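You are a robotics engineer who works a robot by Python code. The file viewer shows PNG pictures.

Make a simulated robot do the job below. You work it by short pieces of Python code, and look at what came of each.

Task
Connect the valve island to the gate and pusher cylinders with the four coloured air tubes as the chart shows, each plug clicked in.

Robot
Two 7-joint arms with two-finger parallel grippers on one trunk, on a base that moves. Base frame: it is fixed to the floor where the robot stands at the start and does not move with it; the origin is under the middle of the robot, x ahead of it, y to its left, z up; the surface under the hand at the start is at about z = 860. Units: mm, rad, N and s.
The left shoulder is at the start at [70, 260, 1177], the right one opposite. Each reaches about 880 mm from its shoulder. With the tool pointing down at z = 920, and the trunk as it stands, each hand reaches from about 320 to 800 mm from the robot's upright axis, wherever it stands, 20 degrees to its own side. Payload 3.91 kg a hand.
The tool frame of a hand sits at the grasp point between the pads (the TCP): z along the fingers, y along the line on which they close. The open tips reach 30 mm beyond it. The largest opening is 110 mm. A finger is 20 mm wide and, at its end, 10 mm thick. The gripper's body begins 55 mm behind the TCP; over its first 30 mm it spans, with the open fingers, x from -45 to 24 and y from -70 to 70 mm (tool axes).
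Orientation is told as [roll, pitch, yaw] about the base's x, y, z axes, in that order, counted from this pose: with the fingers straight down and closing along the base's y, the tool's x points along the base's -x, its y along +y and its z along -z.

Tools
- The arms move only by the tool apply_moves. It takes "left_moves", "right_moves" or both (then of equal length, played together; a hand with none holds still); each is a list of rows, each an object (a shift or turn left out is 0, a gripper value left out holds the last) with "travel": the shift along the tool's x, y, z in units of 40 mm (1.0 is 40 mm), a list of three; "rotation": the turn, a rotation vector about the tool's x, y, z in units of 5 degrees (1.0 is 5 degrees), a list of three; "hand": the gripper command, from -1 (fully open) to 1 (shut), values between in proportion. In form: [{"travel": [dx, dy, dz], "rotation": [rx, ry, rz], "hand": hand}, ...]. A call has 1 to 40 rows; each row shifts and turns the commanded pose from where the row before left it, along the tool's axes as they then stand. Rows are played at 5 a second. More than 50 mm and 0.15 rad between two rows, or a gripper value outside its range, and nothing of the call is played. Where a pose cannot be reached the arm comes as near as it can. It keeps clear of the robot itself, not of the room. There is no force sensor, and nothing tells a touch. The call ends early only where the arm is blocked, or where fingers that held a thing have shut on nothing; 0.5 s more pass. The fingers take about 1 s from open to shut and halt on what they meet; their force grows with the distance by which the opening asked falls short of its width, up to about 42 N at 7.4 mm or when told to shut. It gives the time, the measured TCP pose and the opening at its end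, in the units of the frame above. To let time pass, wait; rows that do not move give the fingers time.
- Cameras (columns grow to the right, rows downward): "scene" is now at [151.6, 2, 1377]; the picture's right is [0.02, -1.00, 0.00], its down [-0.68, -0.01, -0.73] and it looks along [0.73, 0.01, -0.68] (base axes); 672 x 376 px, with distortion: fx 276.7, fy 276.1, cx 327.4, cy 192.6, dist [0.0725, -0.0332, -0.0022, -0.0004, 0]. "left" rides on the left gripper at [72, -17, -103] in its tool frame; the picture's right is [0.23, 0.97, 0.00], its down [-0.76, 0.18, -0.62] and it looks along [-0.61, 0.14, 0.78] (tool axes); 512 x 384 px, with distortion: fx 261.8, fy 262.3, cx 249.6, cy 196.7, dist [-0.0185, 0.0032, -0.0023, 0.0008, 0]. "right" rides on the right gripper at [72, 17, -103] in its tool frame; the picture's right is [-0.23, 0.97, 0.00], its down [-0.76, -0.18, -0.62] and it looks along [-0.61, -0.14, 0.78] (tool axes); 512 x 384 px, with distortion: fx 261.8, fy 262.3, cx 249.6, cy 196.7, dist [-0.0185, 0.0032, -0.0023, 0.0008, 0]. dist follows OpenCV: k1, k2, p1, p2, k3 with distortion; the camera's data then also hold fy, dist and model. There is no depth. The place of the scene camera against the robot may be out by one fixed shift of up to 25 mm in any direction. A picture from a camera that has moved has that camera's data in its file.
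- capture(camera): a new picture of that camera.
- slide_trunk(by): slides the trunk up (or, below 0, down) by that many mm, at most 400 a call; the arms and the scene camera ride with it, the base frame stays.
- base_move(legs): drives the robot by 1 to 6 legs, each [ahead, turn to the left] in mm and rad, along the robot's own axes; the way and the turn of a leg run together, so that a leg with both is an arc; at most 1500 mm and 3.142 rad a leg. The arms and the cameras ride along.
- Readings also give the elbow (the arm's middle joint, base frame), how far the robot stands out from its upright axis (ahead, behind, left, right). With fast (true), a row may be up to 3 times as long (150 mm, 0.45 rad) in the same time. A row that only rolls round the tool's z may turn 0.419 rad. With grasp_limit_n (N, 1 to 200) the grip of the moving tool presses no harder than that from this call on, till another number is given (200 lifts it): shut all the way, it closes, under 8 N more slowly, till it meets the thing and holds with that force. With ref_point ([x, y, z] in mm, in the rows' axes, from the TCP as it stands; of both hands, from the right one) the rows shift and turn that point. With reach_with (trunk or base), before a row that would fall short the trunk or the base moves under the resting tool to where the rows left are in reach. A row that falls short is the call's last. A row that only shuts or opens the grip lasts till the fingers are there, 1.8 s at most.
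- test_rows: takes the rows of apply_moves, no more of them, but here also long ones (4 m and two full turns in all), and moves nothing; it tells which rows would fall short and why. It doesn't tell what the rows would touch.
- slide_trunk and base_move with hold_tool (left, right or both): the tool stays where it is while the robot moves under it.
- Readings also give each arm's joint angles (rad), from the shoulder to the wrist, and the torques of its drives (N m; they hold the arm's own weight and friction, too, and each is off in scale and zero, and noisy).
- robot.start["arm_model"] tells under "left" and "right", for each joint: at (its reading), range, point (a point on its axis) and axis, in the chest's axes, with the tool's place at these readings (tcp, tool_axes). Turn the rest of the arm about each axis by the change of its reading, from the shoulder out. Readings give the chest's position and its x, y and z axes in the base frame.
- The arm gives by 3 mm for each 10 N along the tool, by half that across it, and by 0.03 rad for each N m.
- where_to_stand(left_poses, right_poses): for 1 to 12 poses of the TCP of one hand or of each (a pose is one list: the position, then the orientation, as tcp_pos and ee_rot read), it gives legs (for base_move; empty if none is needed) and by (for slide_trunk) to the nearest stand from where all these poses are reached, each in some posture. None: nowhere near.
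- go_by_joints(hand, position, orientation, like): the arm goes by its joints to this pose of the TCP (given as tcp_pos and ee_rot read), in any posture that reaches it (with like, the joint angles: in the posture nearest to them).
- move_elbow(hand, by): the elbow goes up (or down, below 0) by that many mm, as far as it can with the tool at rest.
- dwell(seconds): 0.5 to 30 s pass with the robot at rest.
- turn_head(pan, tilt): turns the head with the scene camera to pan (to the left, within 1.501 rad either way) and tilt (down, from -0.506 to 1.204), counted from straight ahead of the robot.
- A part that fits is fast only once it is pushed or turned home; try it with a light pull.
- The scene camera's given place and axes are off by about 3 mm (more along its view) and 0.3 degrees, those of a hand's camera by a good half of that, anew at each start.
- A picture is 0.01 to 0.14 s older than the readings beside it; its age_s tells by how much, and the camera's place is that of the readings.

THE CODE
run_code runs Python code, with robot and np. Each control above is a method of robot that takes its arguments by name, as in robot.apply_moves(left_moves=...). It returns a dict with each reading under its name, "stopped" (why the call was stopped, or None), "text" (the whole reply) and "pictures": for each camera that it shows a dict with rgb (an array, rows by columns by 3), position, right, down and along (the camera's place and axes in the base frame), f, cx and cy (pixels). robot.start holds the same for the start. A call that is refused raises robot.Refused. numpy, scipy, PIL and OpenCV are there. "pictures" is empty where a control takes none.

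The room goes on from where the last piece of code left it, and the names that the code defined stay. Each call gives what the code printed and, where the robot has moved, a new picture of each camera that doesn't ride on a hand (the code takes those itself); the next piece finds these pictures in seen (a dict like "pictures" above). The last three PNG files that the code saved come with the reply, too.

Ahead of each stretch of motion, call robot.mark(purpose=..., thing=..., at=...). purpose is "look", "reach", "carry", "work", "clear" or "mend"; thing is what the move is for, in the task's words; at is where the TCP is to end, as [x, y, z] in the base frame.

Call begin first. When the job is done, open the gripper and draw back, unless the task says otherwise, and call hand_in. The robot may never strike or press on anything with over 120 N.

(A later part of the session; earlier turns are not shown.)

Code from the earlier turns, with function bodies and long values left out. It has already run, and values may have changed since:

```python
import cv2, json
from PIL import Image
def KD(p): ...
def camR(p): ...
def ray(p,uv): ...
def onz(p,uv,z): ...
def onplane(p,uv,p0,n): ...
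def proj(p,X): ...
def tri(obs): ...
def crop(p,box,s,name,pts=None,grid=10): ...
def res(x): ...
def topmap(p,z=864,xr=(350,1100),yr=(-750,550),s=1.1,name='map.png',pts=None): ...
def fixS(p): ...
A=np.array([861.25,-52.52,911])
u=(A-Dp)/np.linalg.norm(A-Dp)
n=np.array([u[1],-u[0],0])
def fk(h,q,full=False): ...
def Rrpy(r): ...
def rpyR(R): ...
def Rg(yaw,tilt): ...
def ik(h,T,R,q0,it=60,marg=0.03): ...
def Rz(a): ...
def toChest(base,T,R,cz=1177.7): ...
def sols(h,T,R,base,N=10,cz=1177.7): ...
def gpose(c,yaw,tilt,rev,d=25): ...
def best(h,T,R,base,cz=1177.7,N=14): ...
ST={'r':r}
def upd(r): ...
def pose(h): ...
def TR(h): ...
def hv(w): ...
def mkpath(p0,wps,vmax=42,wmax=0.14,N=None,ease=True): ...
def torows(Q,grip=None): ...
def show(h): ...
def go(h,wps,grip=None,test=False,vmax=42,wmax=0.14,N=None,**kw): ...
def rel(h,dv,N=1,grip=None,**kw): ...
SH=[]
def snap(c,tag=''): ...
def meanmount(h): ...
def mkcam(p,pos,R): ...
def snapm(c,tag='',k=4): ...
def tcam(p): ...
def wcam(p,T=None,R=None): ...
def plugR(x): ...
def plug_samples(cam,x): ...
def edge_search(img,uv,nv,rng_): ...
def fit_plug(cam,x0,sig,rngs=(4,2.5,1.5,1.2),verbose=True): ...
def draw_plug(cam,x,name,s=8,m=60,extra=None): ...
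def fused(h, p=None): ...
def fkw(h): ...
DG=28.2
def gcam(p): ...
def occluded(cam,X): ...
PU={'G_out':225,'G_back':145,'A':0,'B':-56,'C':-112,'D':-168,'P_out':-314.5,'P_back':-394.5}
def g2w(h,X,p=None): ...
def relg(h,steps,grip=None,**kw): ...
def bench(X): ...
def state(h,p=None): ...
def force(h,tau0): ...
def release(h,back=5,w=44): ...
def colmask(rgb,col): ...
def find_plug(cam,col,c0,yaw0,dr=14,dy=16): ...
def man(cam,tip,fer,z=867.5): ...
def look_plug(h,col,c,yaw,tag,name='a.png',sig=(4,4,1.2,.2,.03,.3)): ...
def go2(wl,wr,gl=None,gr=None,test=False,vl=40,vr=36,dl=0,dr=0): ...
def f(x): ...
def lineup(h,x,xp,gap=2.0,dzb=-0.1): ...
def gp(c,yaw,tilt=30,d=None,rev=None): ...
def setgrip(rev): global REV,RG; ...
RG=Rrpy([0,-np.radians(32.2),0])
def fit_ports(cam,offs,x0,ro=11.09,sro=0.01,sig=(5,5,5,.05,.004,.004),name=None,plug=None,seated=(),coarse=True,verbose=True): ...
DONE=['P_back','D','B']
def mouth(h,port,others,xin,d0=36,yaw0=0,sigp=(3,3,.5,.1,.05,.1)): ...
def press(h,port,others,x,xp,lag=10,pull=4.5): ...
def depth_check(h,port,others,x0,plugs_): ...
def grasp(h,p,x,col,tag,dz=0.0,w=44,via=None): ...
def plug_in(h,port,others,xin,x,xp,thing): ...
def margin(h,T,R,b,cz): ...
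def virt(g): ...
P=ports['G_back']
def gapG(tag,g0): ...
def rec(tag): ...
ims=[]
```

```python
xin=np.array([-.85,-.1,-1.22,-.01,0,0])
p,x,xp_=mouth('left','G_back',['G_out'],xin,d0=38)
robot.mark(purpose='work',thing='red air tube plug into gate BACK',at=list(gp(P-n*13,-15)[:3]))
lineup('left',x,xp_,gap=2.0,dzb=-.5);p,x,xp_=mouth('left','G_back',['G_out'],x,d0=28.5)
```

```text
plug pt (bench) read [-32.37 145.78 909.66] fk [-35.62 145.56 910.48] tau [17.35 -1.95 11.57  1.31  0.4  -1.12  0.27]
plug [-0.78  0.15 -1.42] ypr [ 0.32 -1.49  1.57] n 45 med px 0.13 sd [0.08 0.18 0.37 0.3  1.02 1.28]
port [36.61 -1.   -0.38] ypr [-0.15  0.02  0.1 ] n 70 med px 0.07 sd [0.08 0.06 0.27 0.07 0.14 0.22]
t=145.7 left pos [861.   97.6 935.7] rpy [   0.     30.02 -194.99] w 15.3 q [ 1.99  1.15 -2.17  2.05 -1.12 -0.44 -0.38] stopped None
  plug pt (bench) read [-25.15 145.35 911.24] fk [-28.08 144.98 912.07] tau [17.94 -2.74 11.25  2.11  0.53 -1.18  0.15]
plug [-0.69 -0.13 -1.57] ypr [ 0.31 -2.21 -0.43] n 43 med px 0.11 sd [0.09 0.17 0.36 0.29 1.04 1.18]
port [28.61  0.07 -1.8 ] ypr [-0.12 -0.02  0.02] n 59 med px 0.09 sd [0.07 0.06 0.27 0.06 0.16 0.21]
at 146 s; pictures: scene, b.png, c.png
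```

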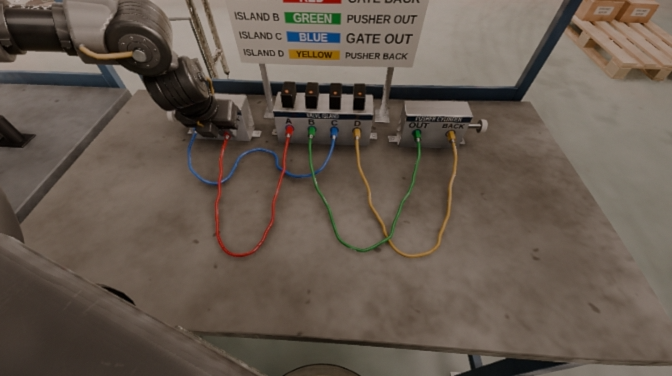

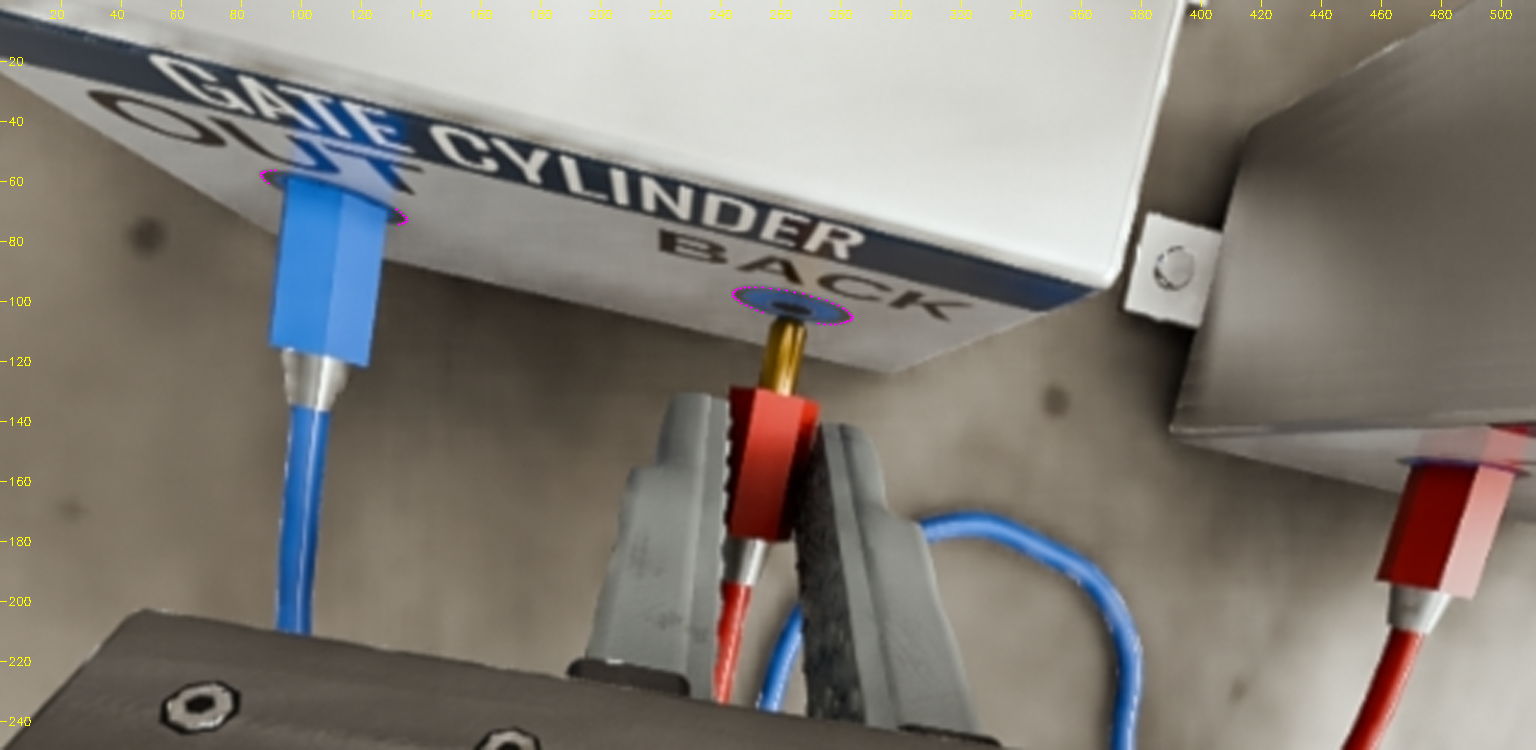

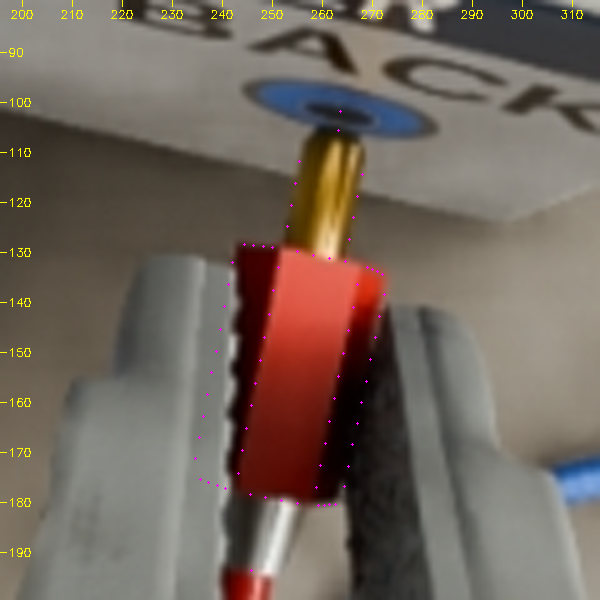

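```python
tau0=np.array(ST['r']['left_joint torques']);t6=-1.13;xin=np.array([-.8,-.1,-1.3,0,-.03,0])
def rec(tag):
    T,R=fused('left');b=bench(T+R[:,2]*DG);g=-9.0-b[0];p=snapm('left',tag);cam=gcam(p);pitch=np.radians(np.degrees(pose('left')[4])-30.0)
    xb=fit_plug(cam,[g-.8,79.6,-1,0,pitch,0],[3,1,.3,.01,.005,.05],rngs=(4,3,2,1.2),verbose=False)
    best=None
    x2=fit_ports(cam,[0,80],[xb[0]+13,0,-1,0,pitch,0],plug=xin,seated=[80],sig=(3,1,.7,.01,.004,.004),coarse=False,verbose=False)
    print(f"   {tag}: F6 {(t6-ST['r']['left_joint torques'][5])/.189:5.1f} F",force('left',tau0),f'gap read {g:.1f} blue {xb[0]+.8:.2f} ring {x2[0]+.8-13:.2f} yz',x2[1:3],'yaw',round(np.degrees(x2[3]),2))
    return crop(p,(230,100,290,190),5,None)
ims=[]
relg('left',[[1.2,0,-.5,0,1.3,0],[3,0,0],[4,0,0]]);ims.append(rec('in'))
for k in range(5):
    relg('left',[[2.6,0,-.15,0,-.12,0]]);ims.append(rec('in'))
Image.fromarray(np.hstack(ims)).save('a.png')
```

```text
t=146.6 left pos [867.6  96.2 935. ] rpy [   0.06   28.65 -194.82] w 15.3 q [ 1.98  1.13 -2.16  2.01 -1.12 -0.4  -0.4 ] stopped None
   in: F6   0.1 F [ 0.61 -1.16  0.59] gap read 9.8 blue 10.71 ring 10.55 yz [-0.   -0.05] yaw -0.25
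t=147.3 left pos [870.4  94.7 934.6] rpy [   0.     28.71 -194.87] w 15.3 q [ 1.98  1.13 -2.16  2.   -1.11 -0.4  -0.41] stopped None
   in: F6  -0.4 F [ 1.23 -1.68 -0.96] gap read 6.8 blue 7.32 ring 6.98 yz [ 0.07 -0.22] yaw -0.32
t=147.7 left pos [871.1  95.5 935. ] rpy [   0.11   28.59 -194.82] w 15.3 q [ 1.98  1.13 -2.16  1.98 -1.11 -0.39 -0.42] stopped None
   in: F6   5.0 F [ 6.87 -0.18 -2.08] gap read 5.5 blue 6.03 ring 5.80 yz [-0.11  0.14] yaw -0.2
t=148.1 left pos [872.5  94.5 934.6] rpy [  -0.11   28.59 -195.05] w 15.3 q [ 1.98  1.13 -2.15  1.98 -1.11 -0.39 -0.43] stopped None
   in: F6  10.6 F [12.16  1.18 -2.77] gap read 4.1 blue 4.82 ring 4.77 yz [-0.09 -0.17] yaw -0.05
t=148.7 left pos [875.7  92.4 935.6] rpy [  -0.06   28.48 -195.05] w 15.3 q [ 1.97  1.12 -2.15  1.97 -1.11 -0.38 -0.43] stopped None
   in: F6  10.6 F [9.88 1.04 2.69] gap read 0.8 blue 1.31 ring 0.82 yz [0.27 2.2 ] yaw -0.54
t=149.1 left pos [877.1  94.2 935.2] rpy [  -0.17   28.48 -195.05] w 15.3 q [ 1.97  1.12 -2.15  1.96 -1.1  -0.38 -0.44] stopped None
   in: F6   9.3 F [10.24 -0.06  0.86] gap read 0.3 blue 0.33 ring 0.04 yz [ 0.86 -1.71] yaw -0.66
at 149 s; pictures: scene, a.png
```

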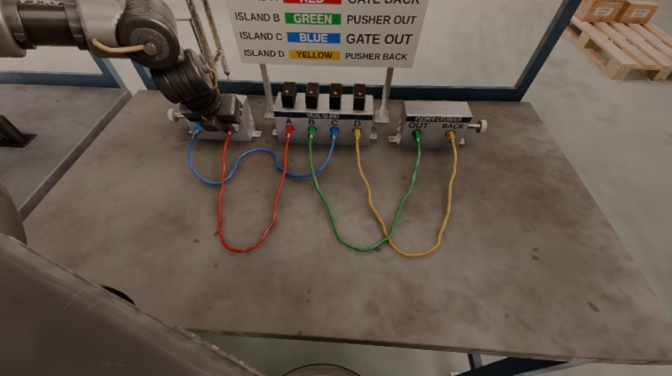

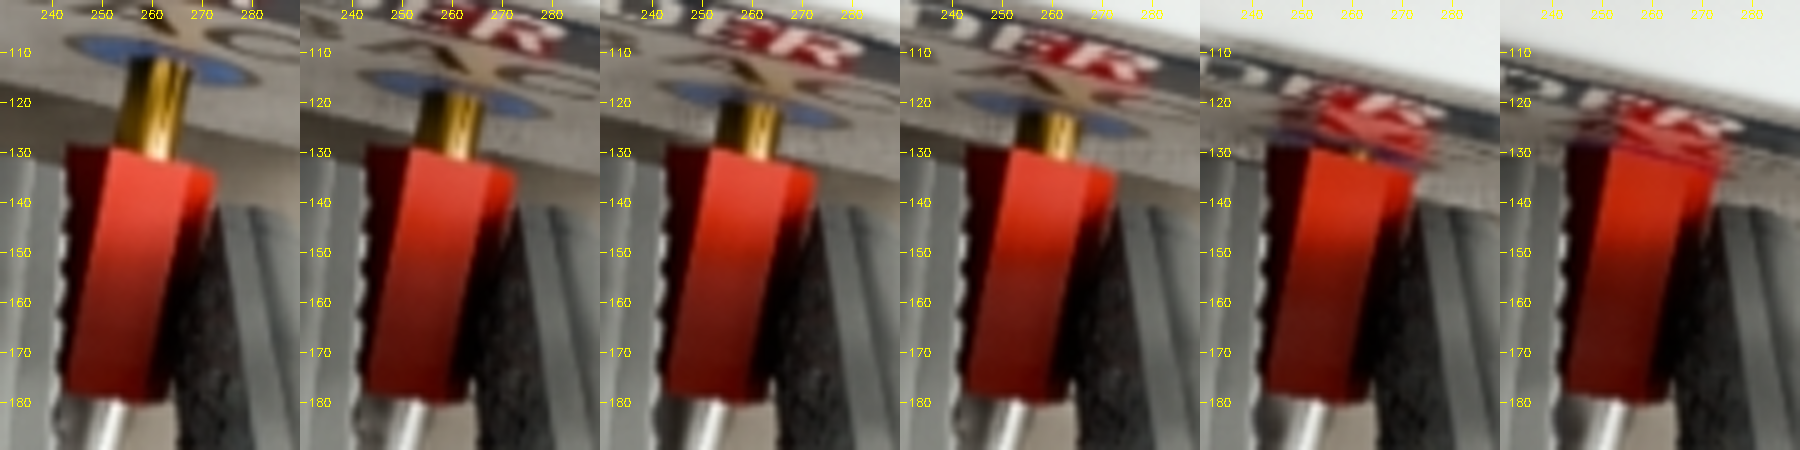

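```python
def shift(pa,pb,box):
    x0,y0,x1,y1=box;a=pa['rgb'].astype(np.float32).mean(2);b=pb['rgb'].astype(np.float32).mean(2)
    W=np.array([[1,0,x0],[0,1,y0]],np.float32);cc,W=cv2.findTransformECC(a[y0:y1,x0:x1].copy(),b,W,cv2.MOTION_TRANSLATION,(3,100,1e-6),None,3)
    return np.array([W[0,2]-x0,W[1,2]-y0])*0.54
def cmp(pa,pb): print('   moved mm: blue plug',shift(pa,pb,(78,125,125,175)),'face',shift(pa,pb,(283,112,340,140))*.8,'held plug',shift(pa,pb,(238,168,264,200)))
relg('left',[[2.5,0,-.3,0,-.3,0],[2.5,0,-.3,0,-.3,0],[0,0,0]]);ims=[rec('home')];ph=SH[-1]
relg('left',[[-5,0,.55,0,.55,0],[-4.5,0,.5,0,.5,0],[-3,0,.3,0,.3,0],[0,0,0]]);ims.append(rec('pull'));pa=SH[-1];cmp(ph,pa)
upd(robot.dwell(seconds=3));ims.append(rec('held'));pb=SH[-1];cmp(pa,pb)
Image.fromarray(np.hstack(ims)).save('a.png')
t2=[s for s in SH if s['tag'] in('pull7.3','held')];cmp(t2[0],t2[1])
```

```text
t=149.8 left pos [877.2  94.4 935.2] rpy [  -0.11   28.48 -195.27] w 15.3 q [ 1.97  1.12 -2.15  1.95 -1.1  -0.38 -0.45] stopped None
   home: F6  23.2 F [21.5   2.96  3.54] gap read 0.2 blue -0.09 ring -0.12 yz [ 1.26 -1.08] yaw -0.6
t=150.7 left pos [877.   94.3 935.1] rpy [   0.06   28.76 -194.87] w 15.3 q [ 1.97  1.13 -2.15  1.98 -1.11 -0.39 -0.43] stopped None
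   pull: F6  -6.7 F [-5.19 -3.06 -0.31] gap read 0.3 blue 0.35 ring -0.10 yz [ 1.41 -0.69] yaw -0.87
   moved mm: blue plug [-0.55 -0.42] face [ 0.85 -0.22] held plug [-0.03 -0.01]
   held: F6  -8.6 F [-6.98 -2.49 -0.34] gap read 0.3 blue 0.35 ring -0.09 yz [ 1.22 -0.68] yaw -0.81
   moved mm: blue plug [ 0.02 -0.1 ] face [-0.02 -0.03] held plug [-0.   -0.07]
   moved mm: blue plug [-0.08 -0.71] face [ 0.55 -0.94] held plug [ 0.01 -0.06]
at 154 s; pictures: scene, a.png
```

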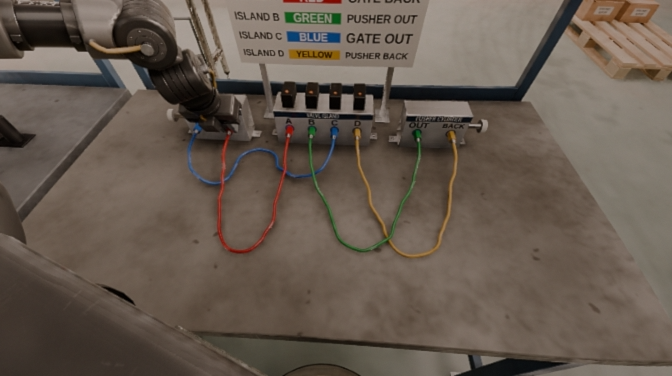

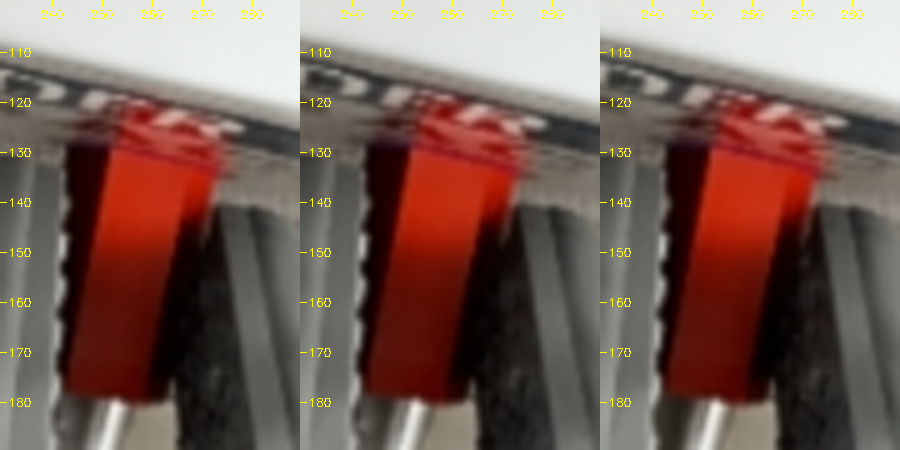

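```python
relg('left',[[-1.1,0,.12,0,.13,0],[-1.1,0,.12,0,.13,0],[0,0,0],[0,0,0]]);ims=[rec('pull13')];pc=SH[-1];cmp(pb,pc)
upd(robot.dwell(seconds=1.5));ims.append(rec('held13'));pd_=SH[-1];cmp(pc,pd_)
Image.fromarray(np.hstack(ims)).save('a.png')
```

```text
t=154.7 left pos [876.7  94.3 934.9] rpy [   0.17   29.11 -194.7 ] w 15.3 q [ 1.97  1.13 -2.14  1.98 -1.11 -0.4  -0.42] stopped None
   pull13: F6 -15.5 F [-12.73  -3.55  -2.  ] gap read 0.3 blue 0.65 ring 0.14 yz [0.1  0.07] yaw -0.38
   moved mm: blue plug [-0.27 -0.35] face [ 0.   -0.24] held plug [-0.01 -0.  ]
   held13: F6 -14.7 F [-13.61  -3.13  -0.52] gap read 0.3 blue 0.66 ring 0.04 yz [ 0.82 -0.94] yaw -0.64
   moved mm: blue plug [0.09 0.04] face [0.3  0.09] held plug [-0.01 -0.02]
at 156 s; pictures: scene, a.png
```

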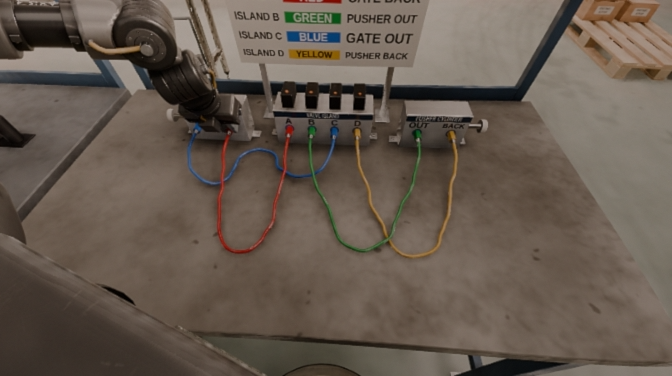

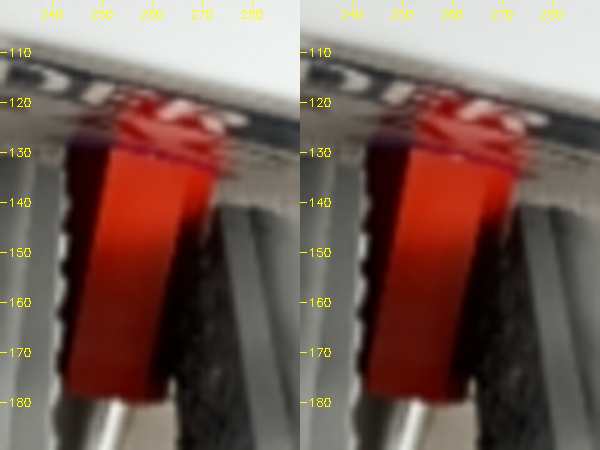

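```python
def ease_release(h,back,w=36):
    dv=np.array([back,0,-.11*back]);ro=np.array([0,-.115*back,0])
    rows=[{'travel':[float(v) for v in RG.T@dv/40/2],'rotation':[float(v) for v in RG.T@ro/5/2]}]*2+[{'hand':hv(w)}]
    upd(robot.apply_moves(**{h+'_moves':rows}));show(h)
robot.mark(purpose='clear',thing='red air tube plug in gate BACK',at=list(pose('left')[:3]))
ease_release('left',5.2);DONE.append('G_back')
REL={'G_back':snapm('left','rel_Gback')}
ports={k:A+u*v+n*3.4+[0,0,-1.7] for k,v in PU.items()}
def above(k): return gp(ports[k]-n*20+[0,0,20],-375)
def hop(k0,k1):
    a,b=ports[k0],ports[k1];return [gp(a-n*21+(b-a)*.04+[0,0,21],-375),gp((a+b)/2-n*24+[0,0,30],-375),above(k1)]
seq=['G_back','G_out','A','B','C','D','P_out','P_back']
t=go('left',sum([[above(k),gp(ports[k]-n*3,-375),above(k)] for k in ['G_out','A','D','P_out','P_back']],[]),test=True)
robot.mark(purpose='reach',thing='blue air tube plug in gate OUT',at=list(gp(ports['G_out']-n*14,-15)[:3]))
go('left',hop('G_back','G_out'),grip=36,vmax=24)
def see_seated(k,col,others):
    p=snapm('left','above_'+k);cam=gcam(p);x0=find_plug(cam,col,np.array([7,0,-20.]),0,dr=4,dy=0)
    xg=fit_plug(cam,[7,x0[1],-20,0,0,0],[3,3,2,.02,.005,.1],rngs=(4,3,2,1.5,1.2))
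    crop(p,(0,40,512,220),3,'b.png',grid=20);draw_plug(cam,xg,'c.png',s=6,m=45);return xg
xg=see_seated('G_out','blue',['G_back'])
```

```text
t=157.1 left pos [876.7  94.3 934.7] rpy [   0.34   28.88 -194.76] w 36.6 q [ 1.97  1.13 -2.14  1.97 -1.1  -0.39 -0.43] stopped None
25 rows: left hand would fall short: row 23 (row 23: joint 2 at its end (1 is at the shoulder); short by 10.0 mm and 0.0 rad; another posture of the arm reaches the last pose; with reach_with the robot looks for a place from which the rows are in reach)
t=158.8 left pos [890.7 170.5 953.6] rpy [  -0.29   30.02 -195.5 ] w 36.6 q [ 2.08  1.35 -2.15  1.96 -1.14 -0.35 -0.67] stopped None
coarse 0.99 [  7.5    1.25 -20.  ] 0.0
plug [  5.96   1.96 -17.46] ypr [-0.   -0.35 -1.28] n 68 med px 0.31 sd [0.07 0.11 0.58 0.32 0.53 0.77]
at 159 s; pictures: scene, b.png, c.png
```

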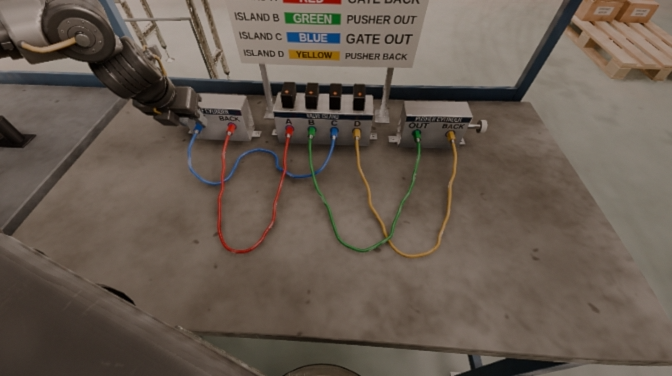

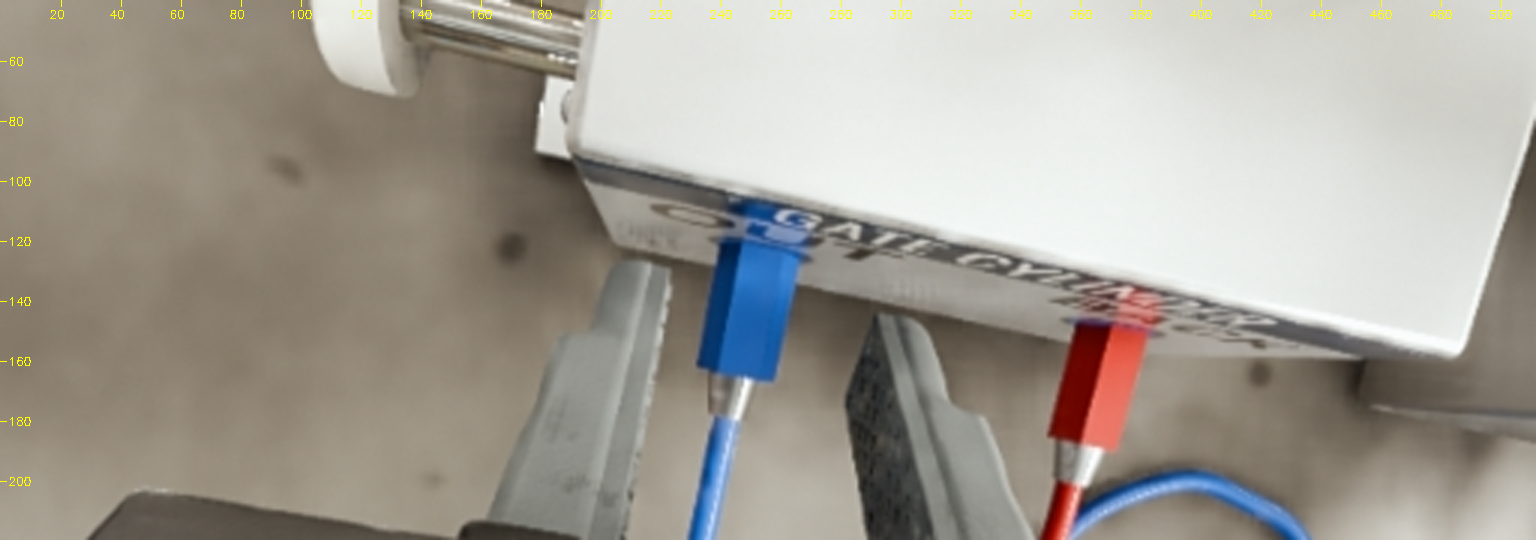

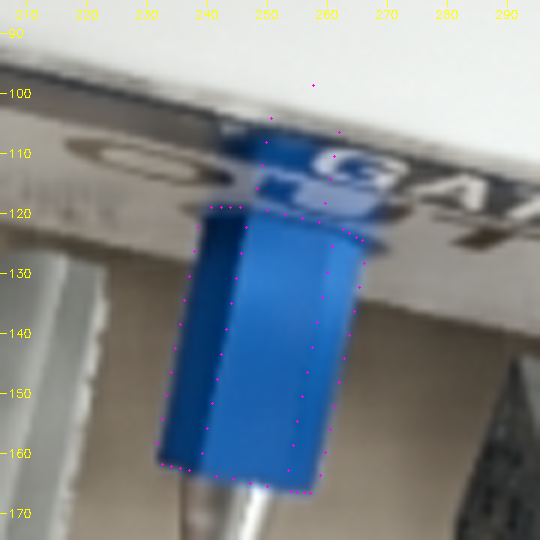

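```python
_ps=plug_samples;NOTIP=False
def plug_samples(cam,x): return [s for s in _ps(cam,x) if not(NOTIP and s[2]=='tip')]
def fit_seated(cam,x0,sig=(3,3,1,.02,.005,.05),rngs=(4,3,2,1.5,1.2),verbose=True):
    global NOTIP
    NOTIP=True
    try: return fit_plug(cam,x0,sig,rngs=rngs,verbose=verbose)
    finally: NOTIP=False
def expect(h,k):
    T,R=fused(h);v=RG@(R.T@(ports[k]-n*13.2-T)-[0,0,DG]);e=rpyR(R);return np.r_[v,(np.radians(-195)-e[2]+np.pi)%(2*np.pi)-np.pi,e[1]-np.radians(30),0]
def see_seated(h,k):
    p=snapm(h,'see_'+k);x0=expect(h,k);xg=fit_seated(gcam(p),x0);print('   expected',x0[:3],np.degrees(x0[3:5]));xg[2]=(xg[2]+x0[2])/2;return p,xg,x0
def F6(h,tau):
    r=ST['r'];t,R,pts,axs=fk(h,r[h+'_joint angles'],True);J=np.cross(axs,t+R[:,2]*DG-pts)/1000@(R@RG.T[:,0]);w=1/np.array([.8,.8,.6,.6,.15,.15,.1])**2
    return float((J*w)@(np.array(r[h+'_joint torques'])-tau)/((J*w)@J))
CK={}
def check(h,k,thing):
    p,xg,x0=see_seated(h,k);d=xg[:3]-[.8,0,0];a=np.degrees(x0[3]);a=a if abs(a)>.25 else 0;d[1]-=14*np.radians(a)
    relg(h,[np.r_[d*[.4,.7,.35],0,0,a],d*[.4,.3,.45],d*[.2,0,.2]])
    p,xg,x0=see_seated(h,k);d=xg[:3]-[.8,0,0]
    if np.abs(d).max()>3.5: draw_plug(gcam(p),xg,'a.png');return None
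    d[np.abs(d)<[1.5,.6,1.2]]=0;tau=np.array(ST['r'][h+'_joint torques'])
    rows=([{'travel':[float(v) for v in RG.T@d/40]}] if d.any() else [])+[{'hand':1.0}]
    upd(robot.apply_moves(**{h+'_moves':rows}));show(h);p0=snapm(h,'regrip_'+k);print('   F after grip',force(h,tau));tau=(tau+np.array(ST['r'][h+'_joint torques']))/2
    robot.mark(purpose='work',thing=thing,at=list(pose(h)[:3]-n*5))
    relg(h,[np.array([-1,0,.11,0,.115,0])*s for s in (1.5,1.5,1.2,.8,0)]);p1=snapm(h,'chk_'+k);f1=F6(h,tau);print('   pull',round(f1,1),force(h,tau));state(h,p1)
    upd(robot.dwell(seconds=1));p2=snapm(h,'chk2_'+k);f2=F6(h,tau);print('   held',round(f2,1));state(h,p2)
    box=(283,112,340,140) if h=='left' else (170,115,225,140)
    try: print('   face moved',shift(p0,p1,box)*.8,shift(p1,p2,box)*.8)
    except Exception as ex: print(ex)
    Image.fromarray(np.hstack([crop(q,(222,100,292,200),7,None) for q in (p0,p1,p2)])).save('a.png');CK[k]=dict(tau=tau,x=xg,p0=p0,p2=p2)
check('left','G_out','blue air tube plug in gate OUT')
```

```text
plug [  5.96   1.94 -17.58] ypr [-0.01 -0.33 -1.28] n 63 med px 0.33 sd [0.07 0.12 0.61 0.34 0.56 0.77]
   expected [  5.35   1.58 -20.48] [0.44 0.04]
t=159.9 left pos [897.3 171.4 935.6] rpy [  -0.34   30.08 -194.87] w 36.6 q [ 2.03  1.34 -2.16  1.93 -1.07 -0.38 -0.69] stopped None
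plug [ 0.51 -1.17 -3.54] ypr [-0.61 -0.07 -1.93] n 60 med px 0.12 sd [0.05 0.07 0.39 0.25 0.36 0.48]
   expected [-0.59 -1.47 -1.92] [-0.13  0.12]
t=160.8 left pos [896.2 170.5 933.8] rpy [  -0.34   30.08 -194.87] w 15.4 q [ 2.02  1.34 -2.16  1.93 -1.07 -0.38 -0.69] stopped None
   F after grip [-1.38 -0.16  2.65]
t=161.9 left pos [896.2 170.6 933.8] rpy [  -0.23   30.08 -194.87] w 15.4 q [ 2.02  1.34 -2.16  1.94 -1.07 -0.38 -0.69] stopped None
   pull -9.3 [-7.98 -0.68 -2.28]
  plug pt (bench) read [-10.27 224.4  909.25] fk [-14.07 225.14 909.46] tau [12.81 -2.31  8.99  3.43 -0.33  0.59  0.3 ]
   held -10.4
  plug pt (bench) read [-10.26 224.39 909.2 ] fk [-14.36 224.86 909.29] tau [13.15 -1.05  8.86  4.26 -0.53  0.65  0.3 ]
   face moved [ 0.09 -0.03] [ 0.04 -0.01]
at 163 s; pictures: scene, a.png
```

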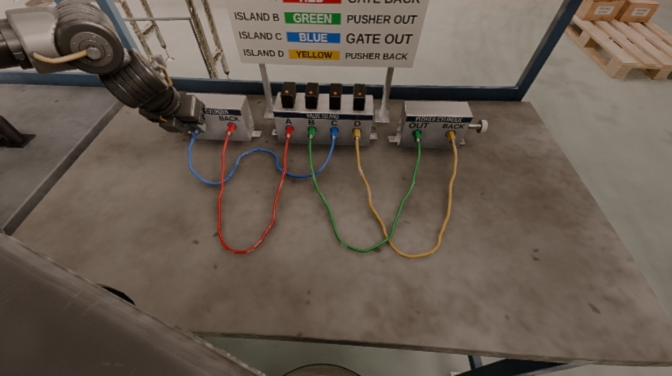

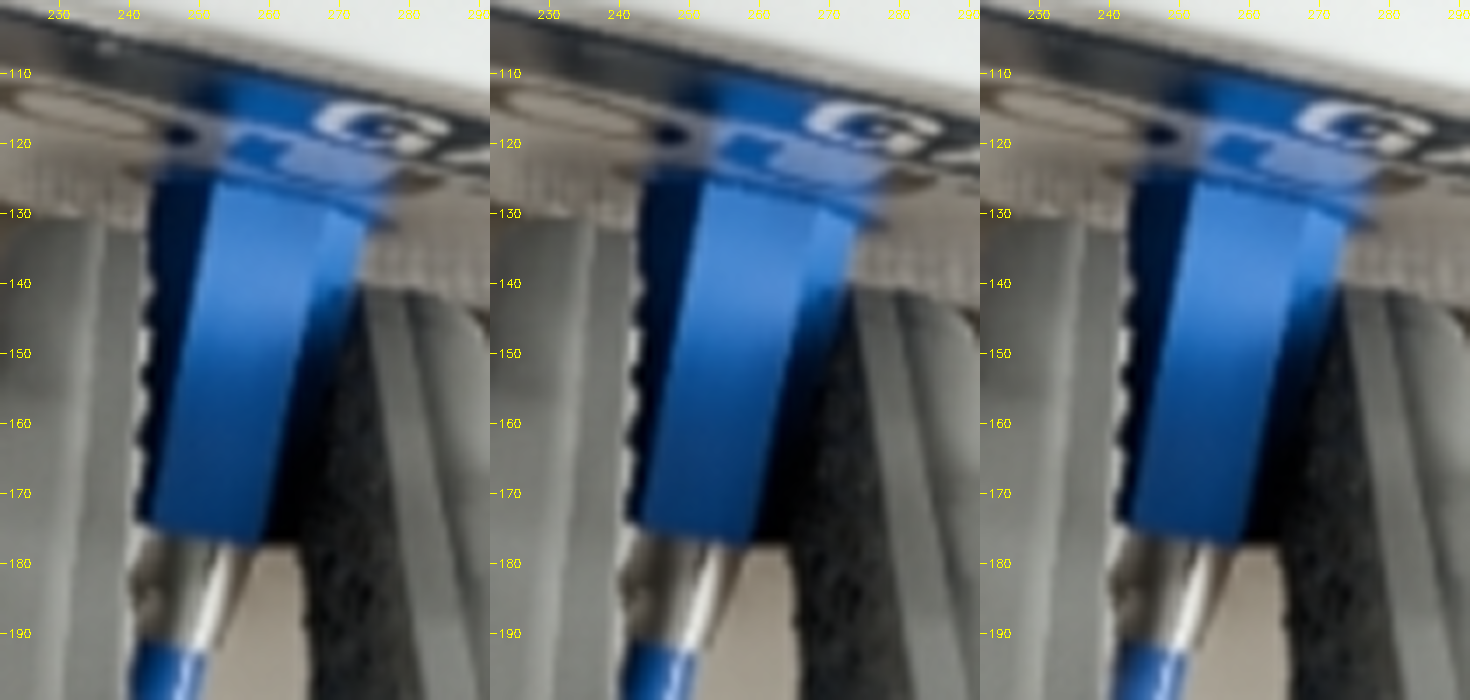

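```python
def more(h,k,mm):
    C=CK[k];relg(h,[np.array([-1,0,.11,0,.115,0])*s for s in (mm/2,mm/2,0,0,0)]);p2=snapm(h,'chk3_'+k);print('   pull',round(F6(h,C['tau']),1));state(h,p2)
    box=(283,112,340,140) if h=='left' else (170,115,225,140)
    try: print('   face moved',shift(C['p0'],p2,box)*.8)
    except Exception as ex: print(ex)
    Image.fromarray(np.hstack([crop(q,(222,100,292,200),7,None) for q in (C['p0'],C['p2'],p2)])).save('a.png')
more('left','G_out',1.6)
```

```text
t=164.0 left pos [893.9 172.2 932.9] rpy [  -0.23   29.79 -194.64] w 15.4 q [ 2.02  1.34 -2.16  1.94 -1.08 -0.38 -0.68] stopped None
   pull -12.7
  plug pt (bench) read [-12.65 225.55 908.91] fk [-15.08 223.85 910.41] tau [12.92 -2.33  8.88  5.12 -0.29  1.71  0.16]
   face moved [ 0.42 -1.3 ]
at 164 s; pictures: scene, a.png
```

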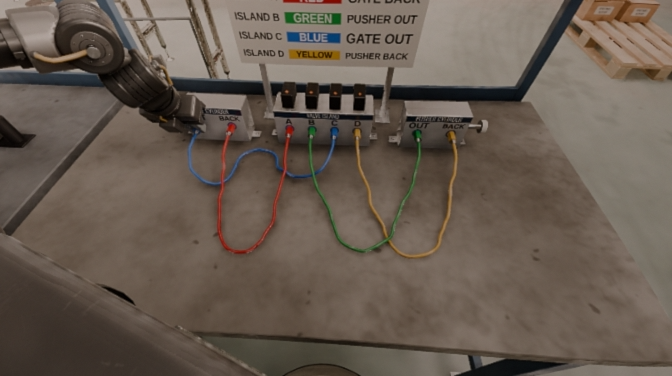

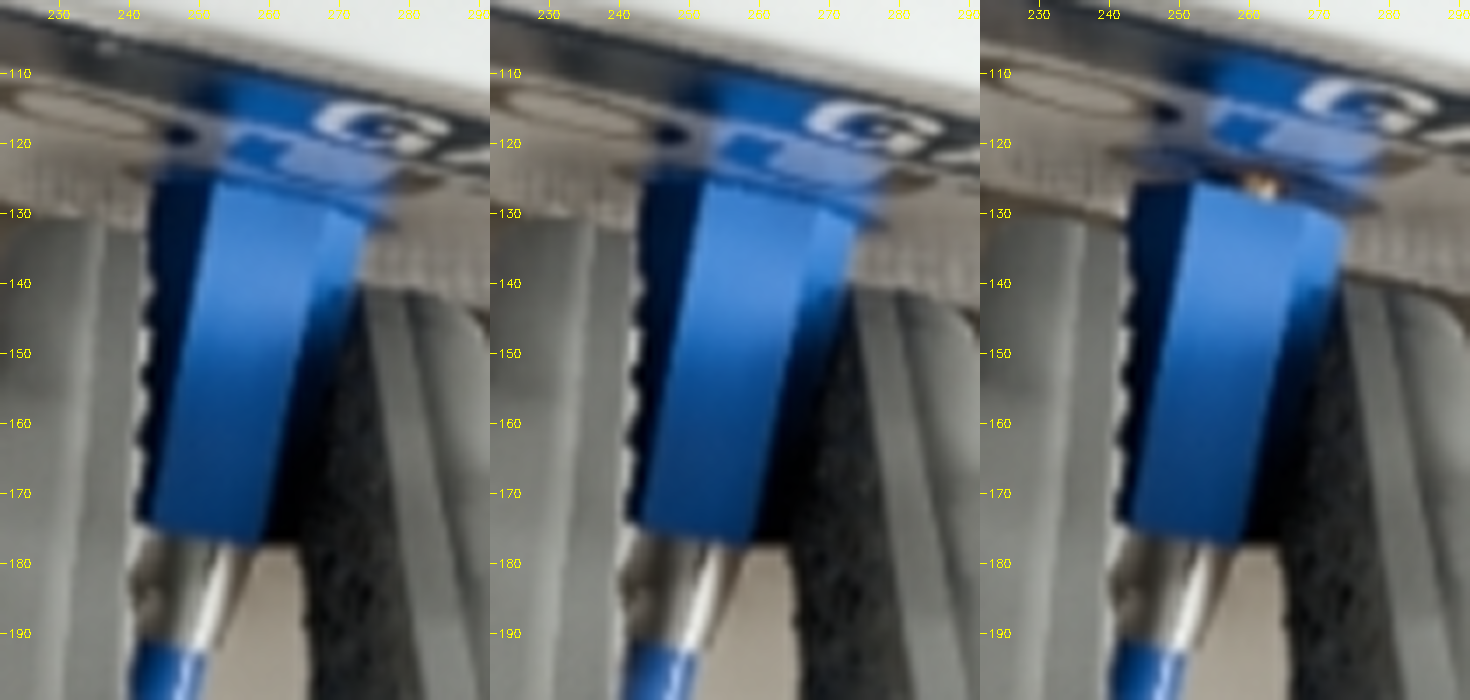

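```python
robot.mark(purpose='mend',thing='blue air tube plug at gate OUT',at=list(gp(ports['G_out']-n*32,-15)[:3]))
C=CK['G_out'];ims=[]
def rec2(h,k,tag):
    p=snapm(h,tag);T,R=fused(h,p);b=bench(T+R[:,2]*DG);print(f"   {tag} F {F6(h,CK[k]['tau']):.1f}",force(h,CK[k]['tau']),'tau6',ST['r'][h+'_joint torques'][5],'plug pt',b);return crop(p,(228,95,292,190),5,None)
upd(robot.dwell(seconds=0.5));ims.append(rec2('left','G_out','rest'))
for k in range(2):
    relg('left',[[-.7,0,0],[-.7,0,0],[0,0,0]]);ims.append(rec2('left','G_out','out'))
relg('left',[[-3,0,-.3,0,-.3,0],[-4,0,-.4,0,-.45,0],[-3,0,0]]);ims.append(rec2('left','G_out','clear'))
Image.fromarray(np.hstack(ims)).save('a.png')
DONE.remove('G_out');xin=np.array([.8,0,-.8,0,0,0]);p,x,xp_=mouth('left','G_out',['G_back'],xin,d0=33.5)
```

```text
rest F -12.2 [-11.45  -3.43  -2.4 ] tau6 1.53 plug pt [-12.63 225.46 908.9 ]
t=165.2 left pos [894.2 171.7 933.9] rpy [  -0.23   29.79 -194.64] w 15.4 q [ 2.02  1.34 -2.16  1.94 -1.08 -0.38 -0.68] stopped None
   out F -12.9 [-11.92  -3.58  -2.89] tau6 1.67 plug pt [-12.89 224.78 909.4 ]
t=166.1 left pos [888.9 172.3 933.9] rpy [   0.     29.45 -194.76] w 15.4 q [ 2.02  1.35 -2.16  1.95 -1.09 -0.38 -0.68] stopped None
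   out F -5.2 [-4.42  1.22 -0.64] tau6 -0.32 plug pt [-17.99 224.46 909.38]
t=167.1 left pos [878.5 175.9 931.6] rpy [  -0.63   29.85 -195.05] w 15.4 q [ 2.02  1.37 -2.15  2.   -1.11 -0.41 -0.65] stopped None
   clear F -0.6 [ 0.76  0.37 -1.87] tau6 -0.96 plug pt [-29.04 225.16 907.24]
  plug pt (bench) read [-28.93 225.14 907.19] fk [-31.52 223.42 907.63] tau [13.79 -3.13 11.66  1.83  0.83 -0.96  0.13]
plug [ 0.88 -0.29 -0.66] ypr [ 0.47 -1.24 -3.02] n 44 med px 0.11 sd [0.1  0.12 0.37 0.31 1.15 0.86]
port [32.38  0.86  3.14] ypr [-0.38 -0.1  -0.59] n 70 med px 0.1 sd [0.16 0.09 0.62 0.1  0.15 0.38]
at 167 s; pictures: scene, a.png, b.png, c.png
```

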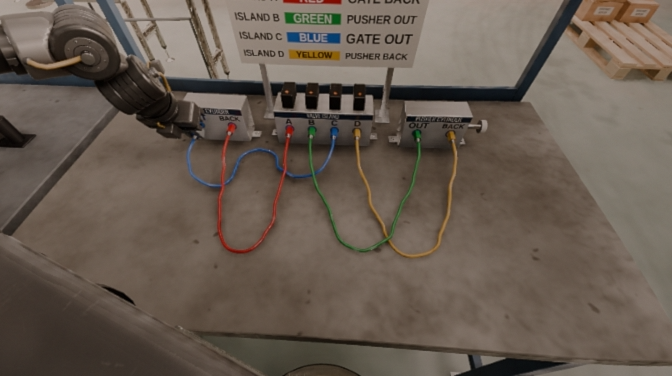

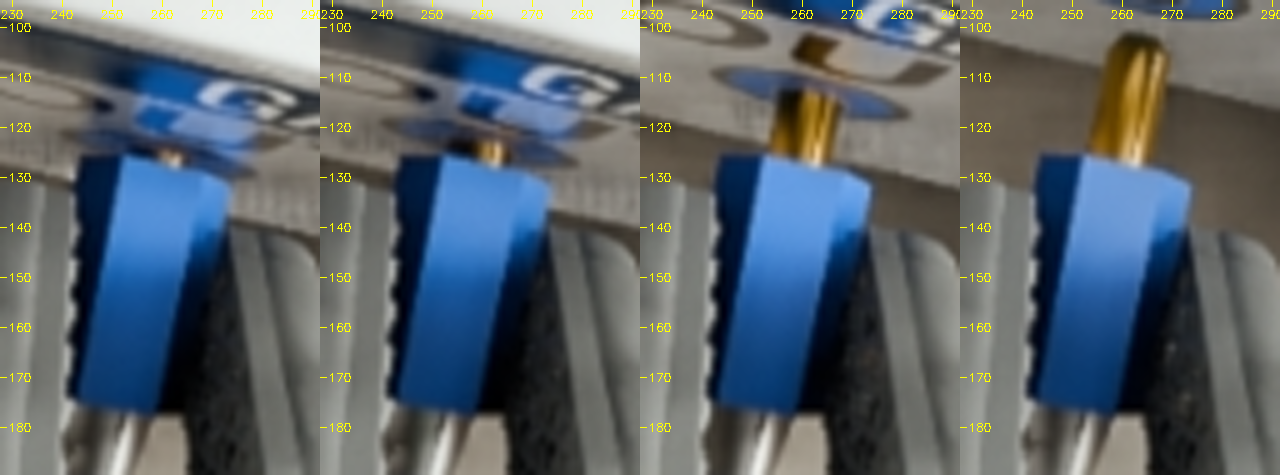

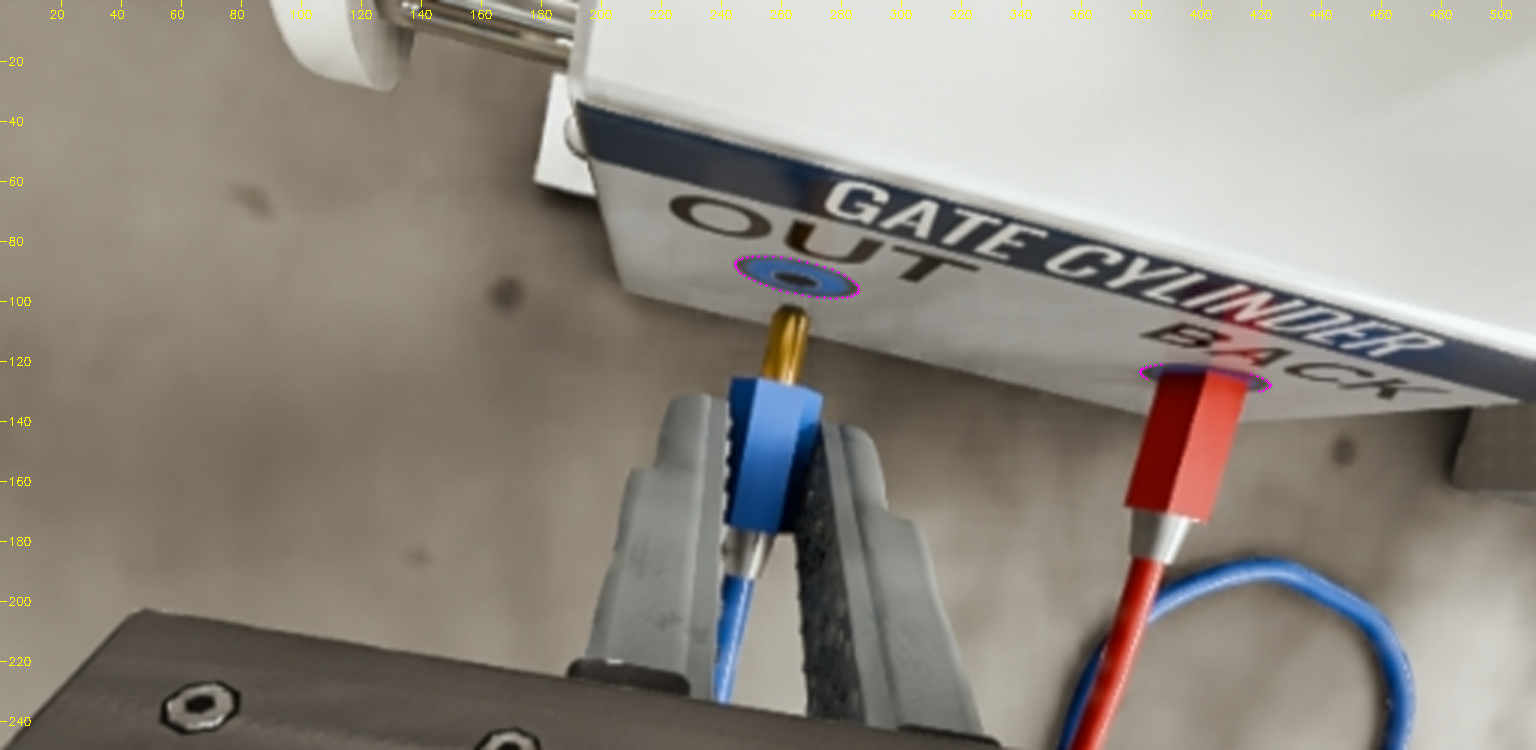

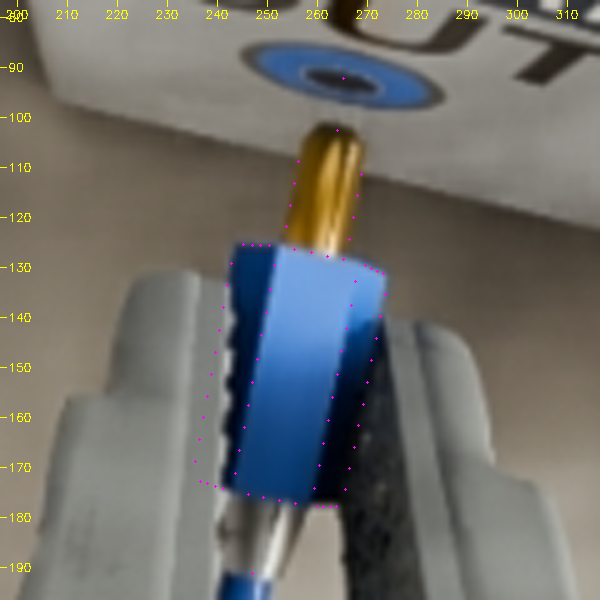

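```python
robot.mark(purpose='work',thing='blue air tube plug into gate OUT',at=list(gp(ports['G_out']-n*13,-15)[:3]))
xa=x.copy();xa[3]=0.002;lineup('left',xa,xp_,gap=2.0,dzb=-.7);p,x,xp_=mouth('left','G_out',['G_back'],x,d0=30)
e=xp_[:3]-x[:3];print(e)
LG=np.array([1,0,-.06,0,-.1,0])
def home_and_try(h,k,pre=(),lag=9.5,pull=2.8):
    relg(h,list(pre)+[LG*lag*s for s in (.3,.3,.25,.15,0)]);i1=rec2(h,k,'home');p1=SH[-1]
    relg(h,[-LG*(lag+pull)*s for s in (.35,.35,.2,.1)]);i2=rec2(h,k,'try');p2=SH[-1]
    try: print('   face moved',shift(p1,p2,(283,112,340,140))*.8)
    except Exception as ex: print(ex)
    return [i1,i2]
if abs(e[1])<1.2 and -1<e[2]<1.6:
    CK['G_out']['tau']=np.array(ST['r']['left_joint torques']);need=e[0]-12.9
    pre=[[need*.1,e[1]-20*x[3],(e[2]-.5)*.6]]+[[need*s,0,0] for s in (.2,.25,.25,.2)]
    Image.fromarray(np.hstack(home_and_try('left','G_out',pre))).save('a.png')
```

```text
t=168.0 left pos [881.9 175.6 936.2] rpy [  -0.63   29.74 -195.05] w 15.4 q [ 2.03  1.36 -2.15  1.99 -1.11 -0.4  -0.66] stopped None
  plug pt (bench) read [-25.47 225.71 910.4 ] fk [-28.79 224.8  910.7 ] tau [15.05 -3.64 12.14  2.08  0.75 -0.94  0.21]
plug [ 0.87 -0.31 -0.62] ypr [ 0.49 -1.17 -3.25] n 46 med px 0.1 sd [0.1  0.12 0.36 0.3  1.13 0.85]
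port [29.73 -0.6  -0.75] ypr [-0.37 -0.16 -0.52] n 60 med px 0.11 sd [0.16 0.11 0.67 0.1  0.19 0.4 ]
[28.86 -0.28 -0.14]
t=170.4 left pos [897.4 172.6 934.7] rpy [  -0.29   29.34 -195.16] w 15.4 q [ 2.    1.33 -2.14  1.91 -1.07 -0.36 -0.7 ] stopped None
   home F 22.3 [19.9   6.91  6.38] tau6 -5.45 plug pt [ -9.66 226.13 909.24]
t=171.3 left pos [897.2 172.6 934.6] rpy [  -0.46   29.68 -195.16] w 15.4 q [ 2.    1.34 -2.13  1.93 -1.09 -0.38 -0.7 ] stopped None
   try F 0.5 [-2.18  0.07  4.01] tau6 -0.98 plug pt [ -9.49 226.34 909.58]
   face moved [ 0.13 -0.39]
at 171 s; pictures: scene, b.png, c.png, a.png
```

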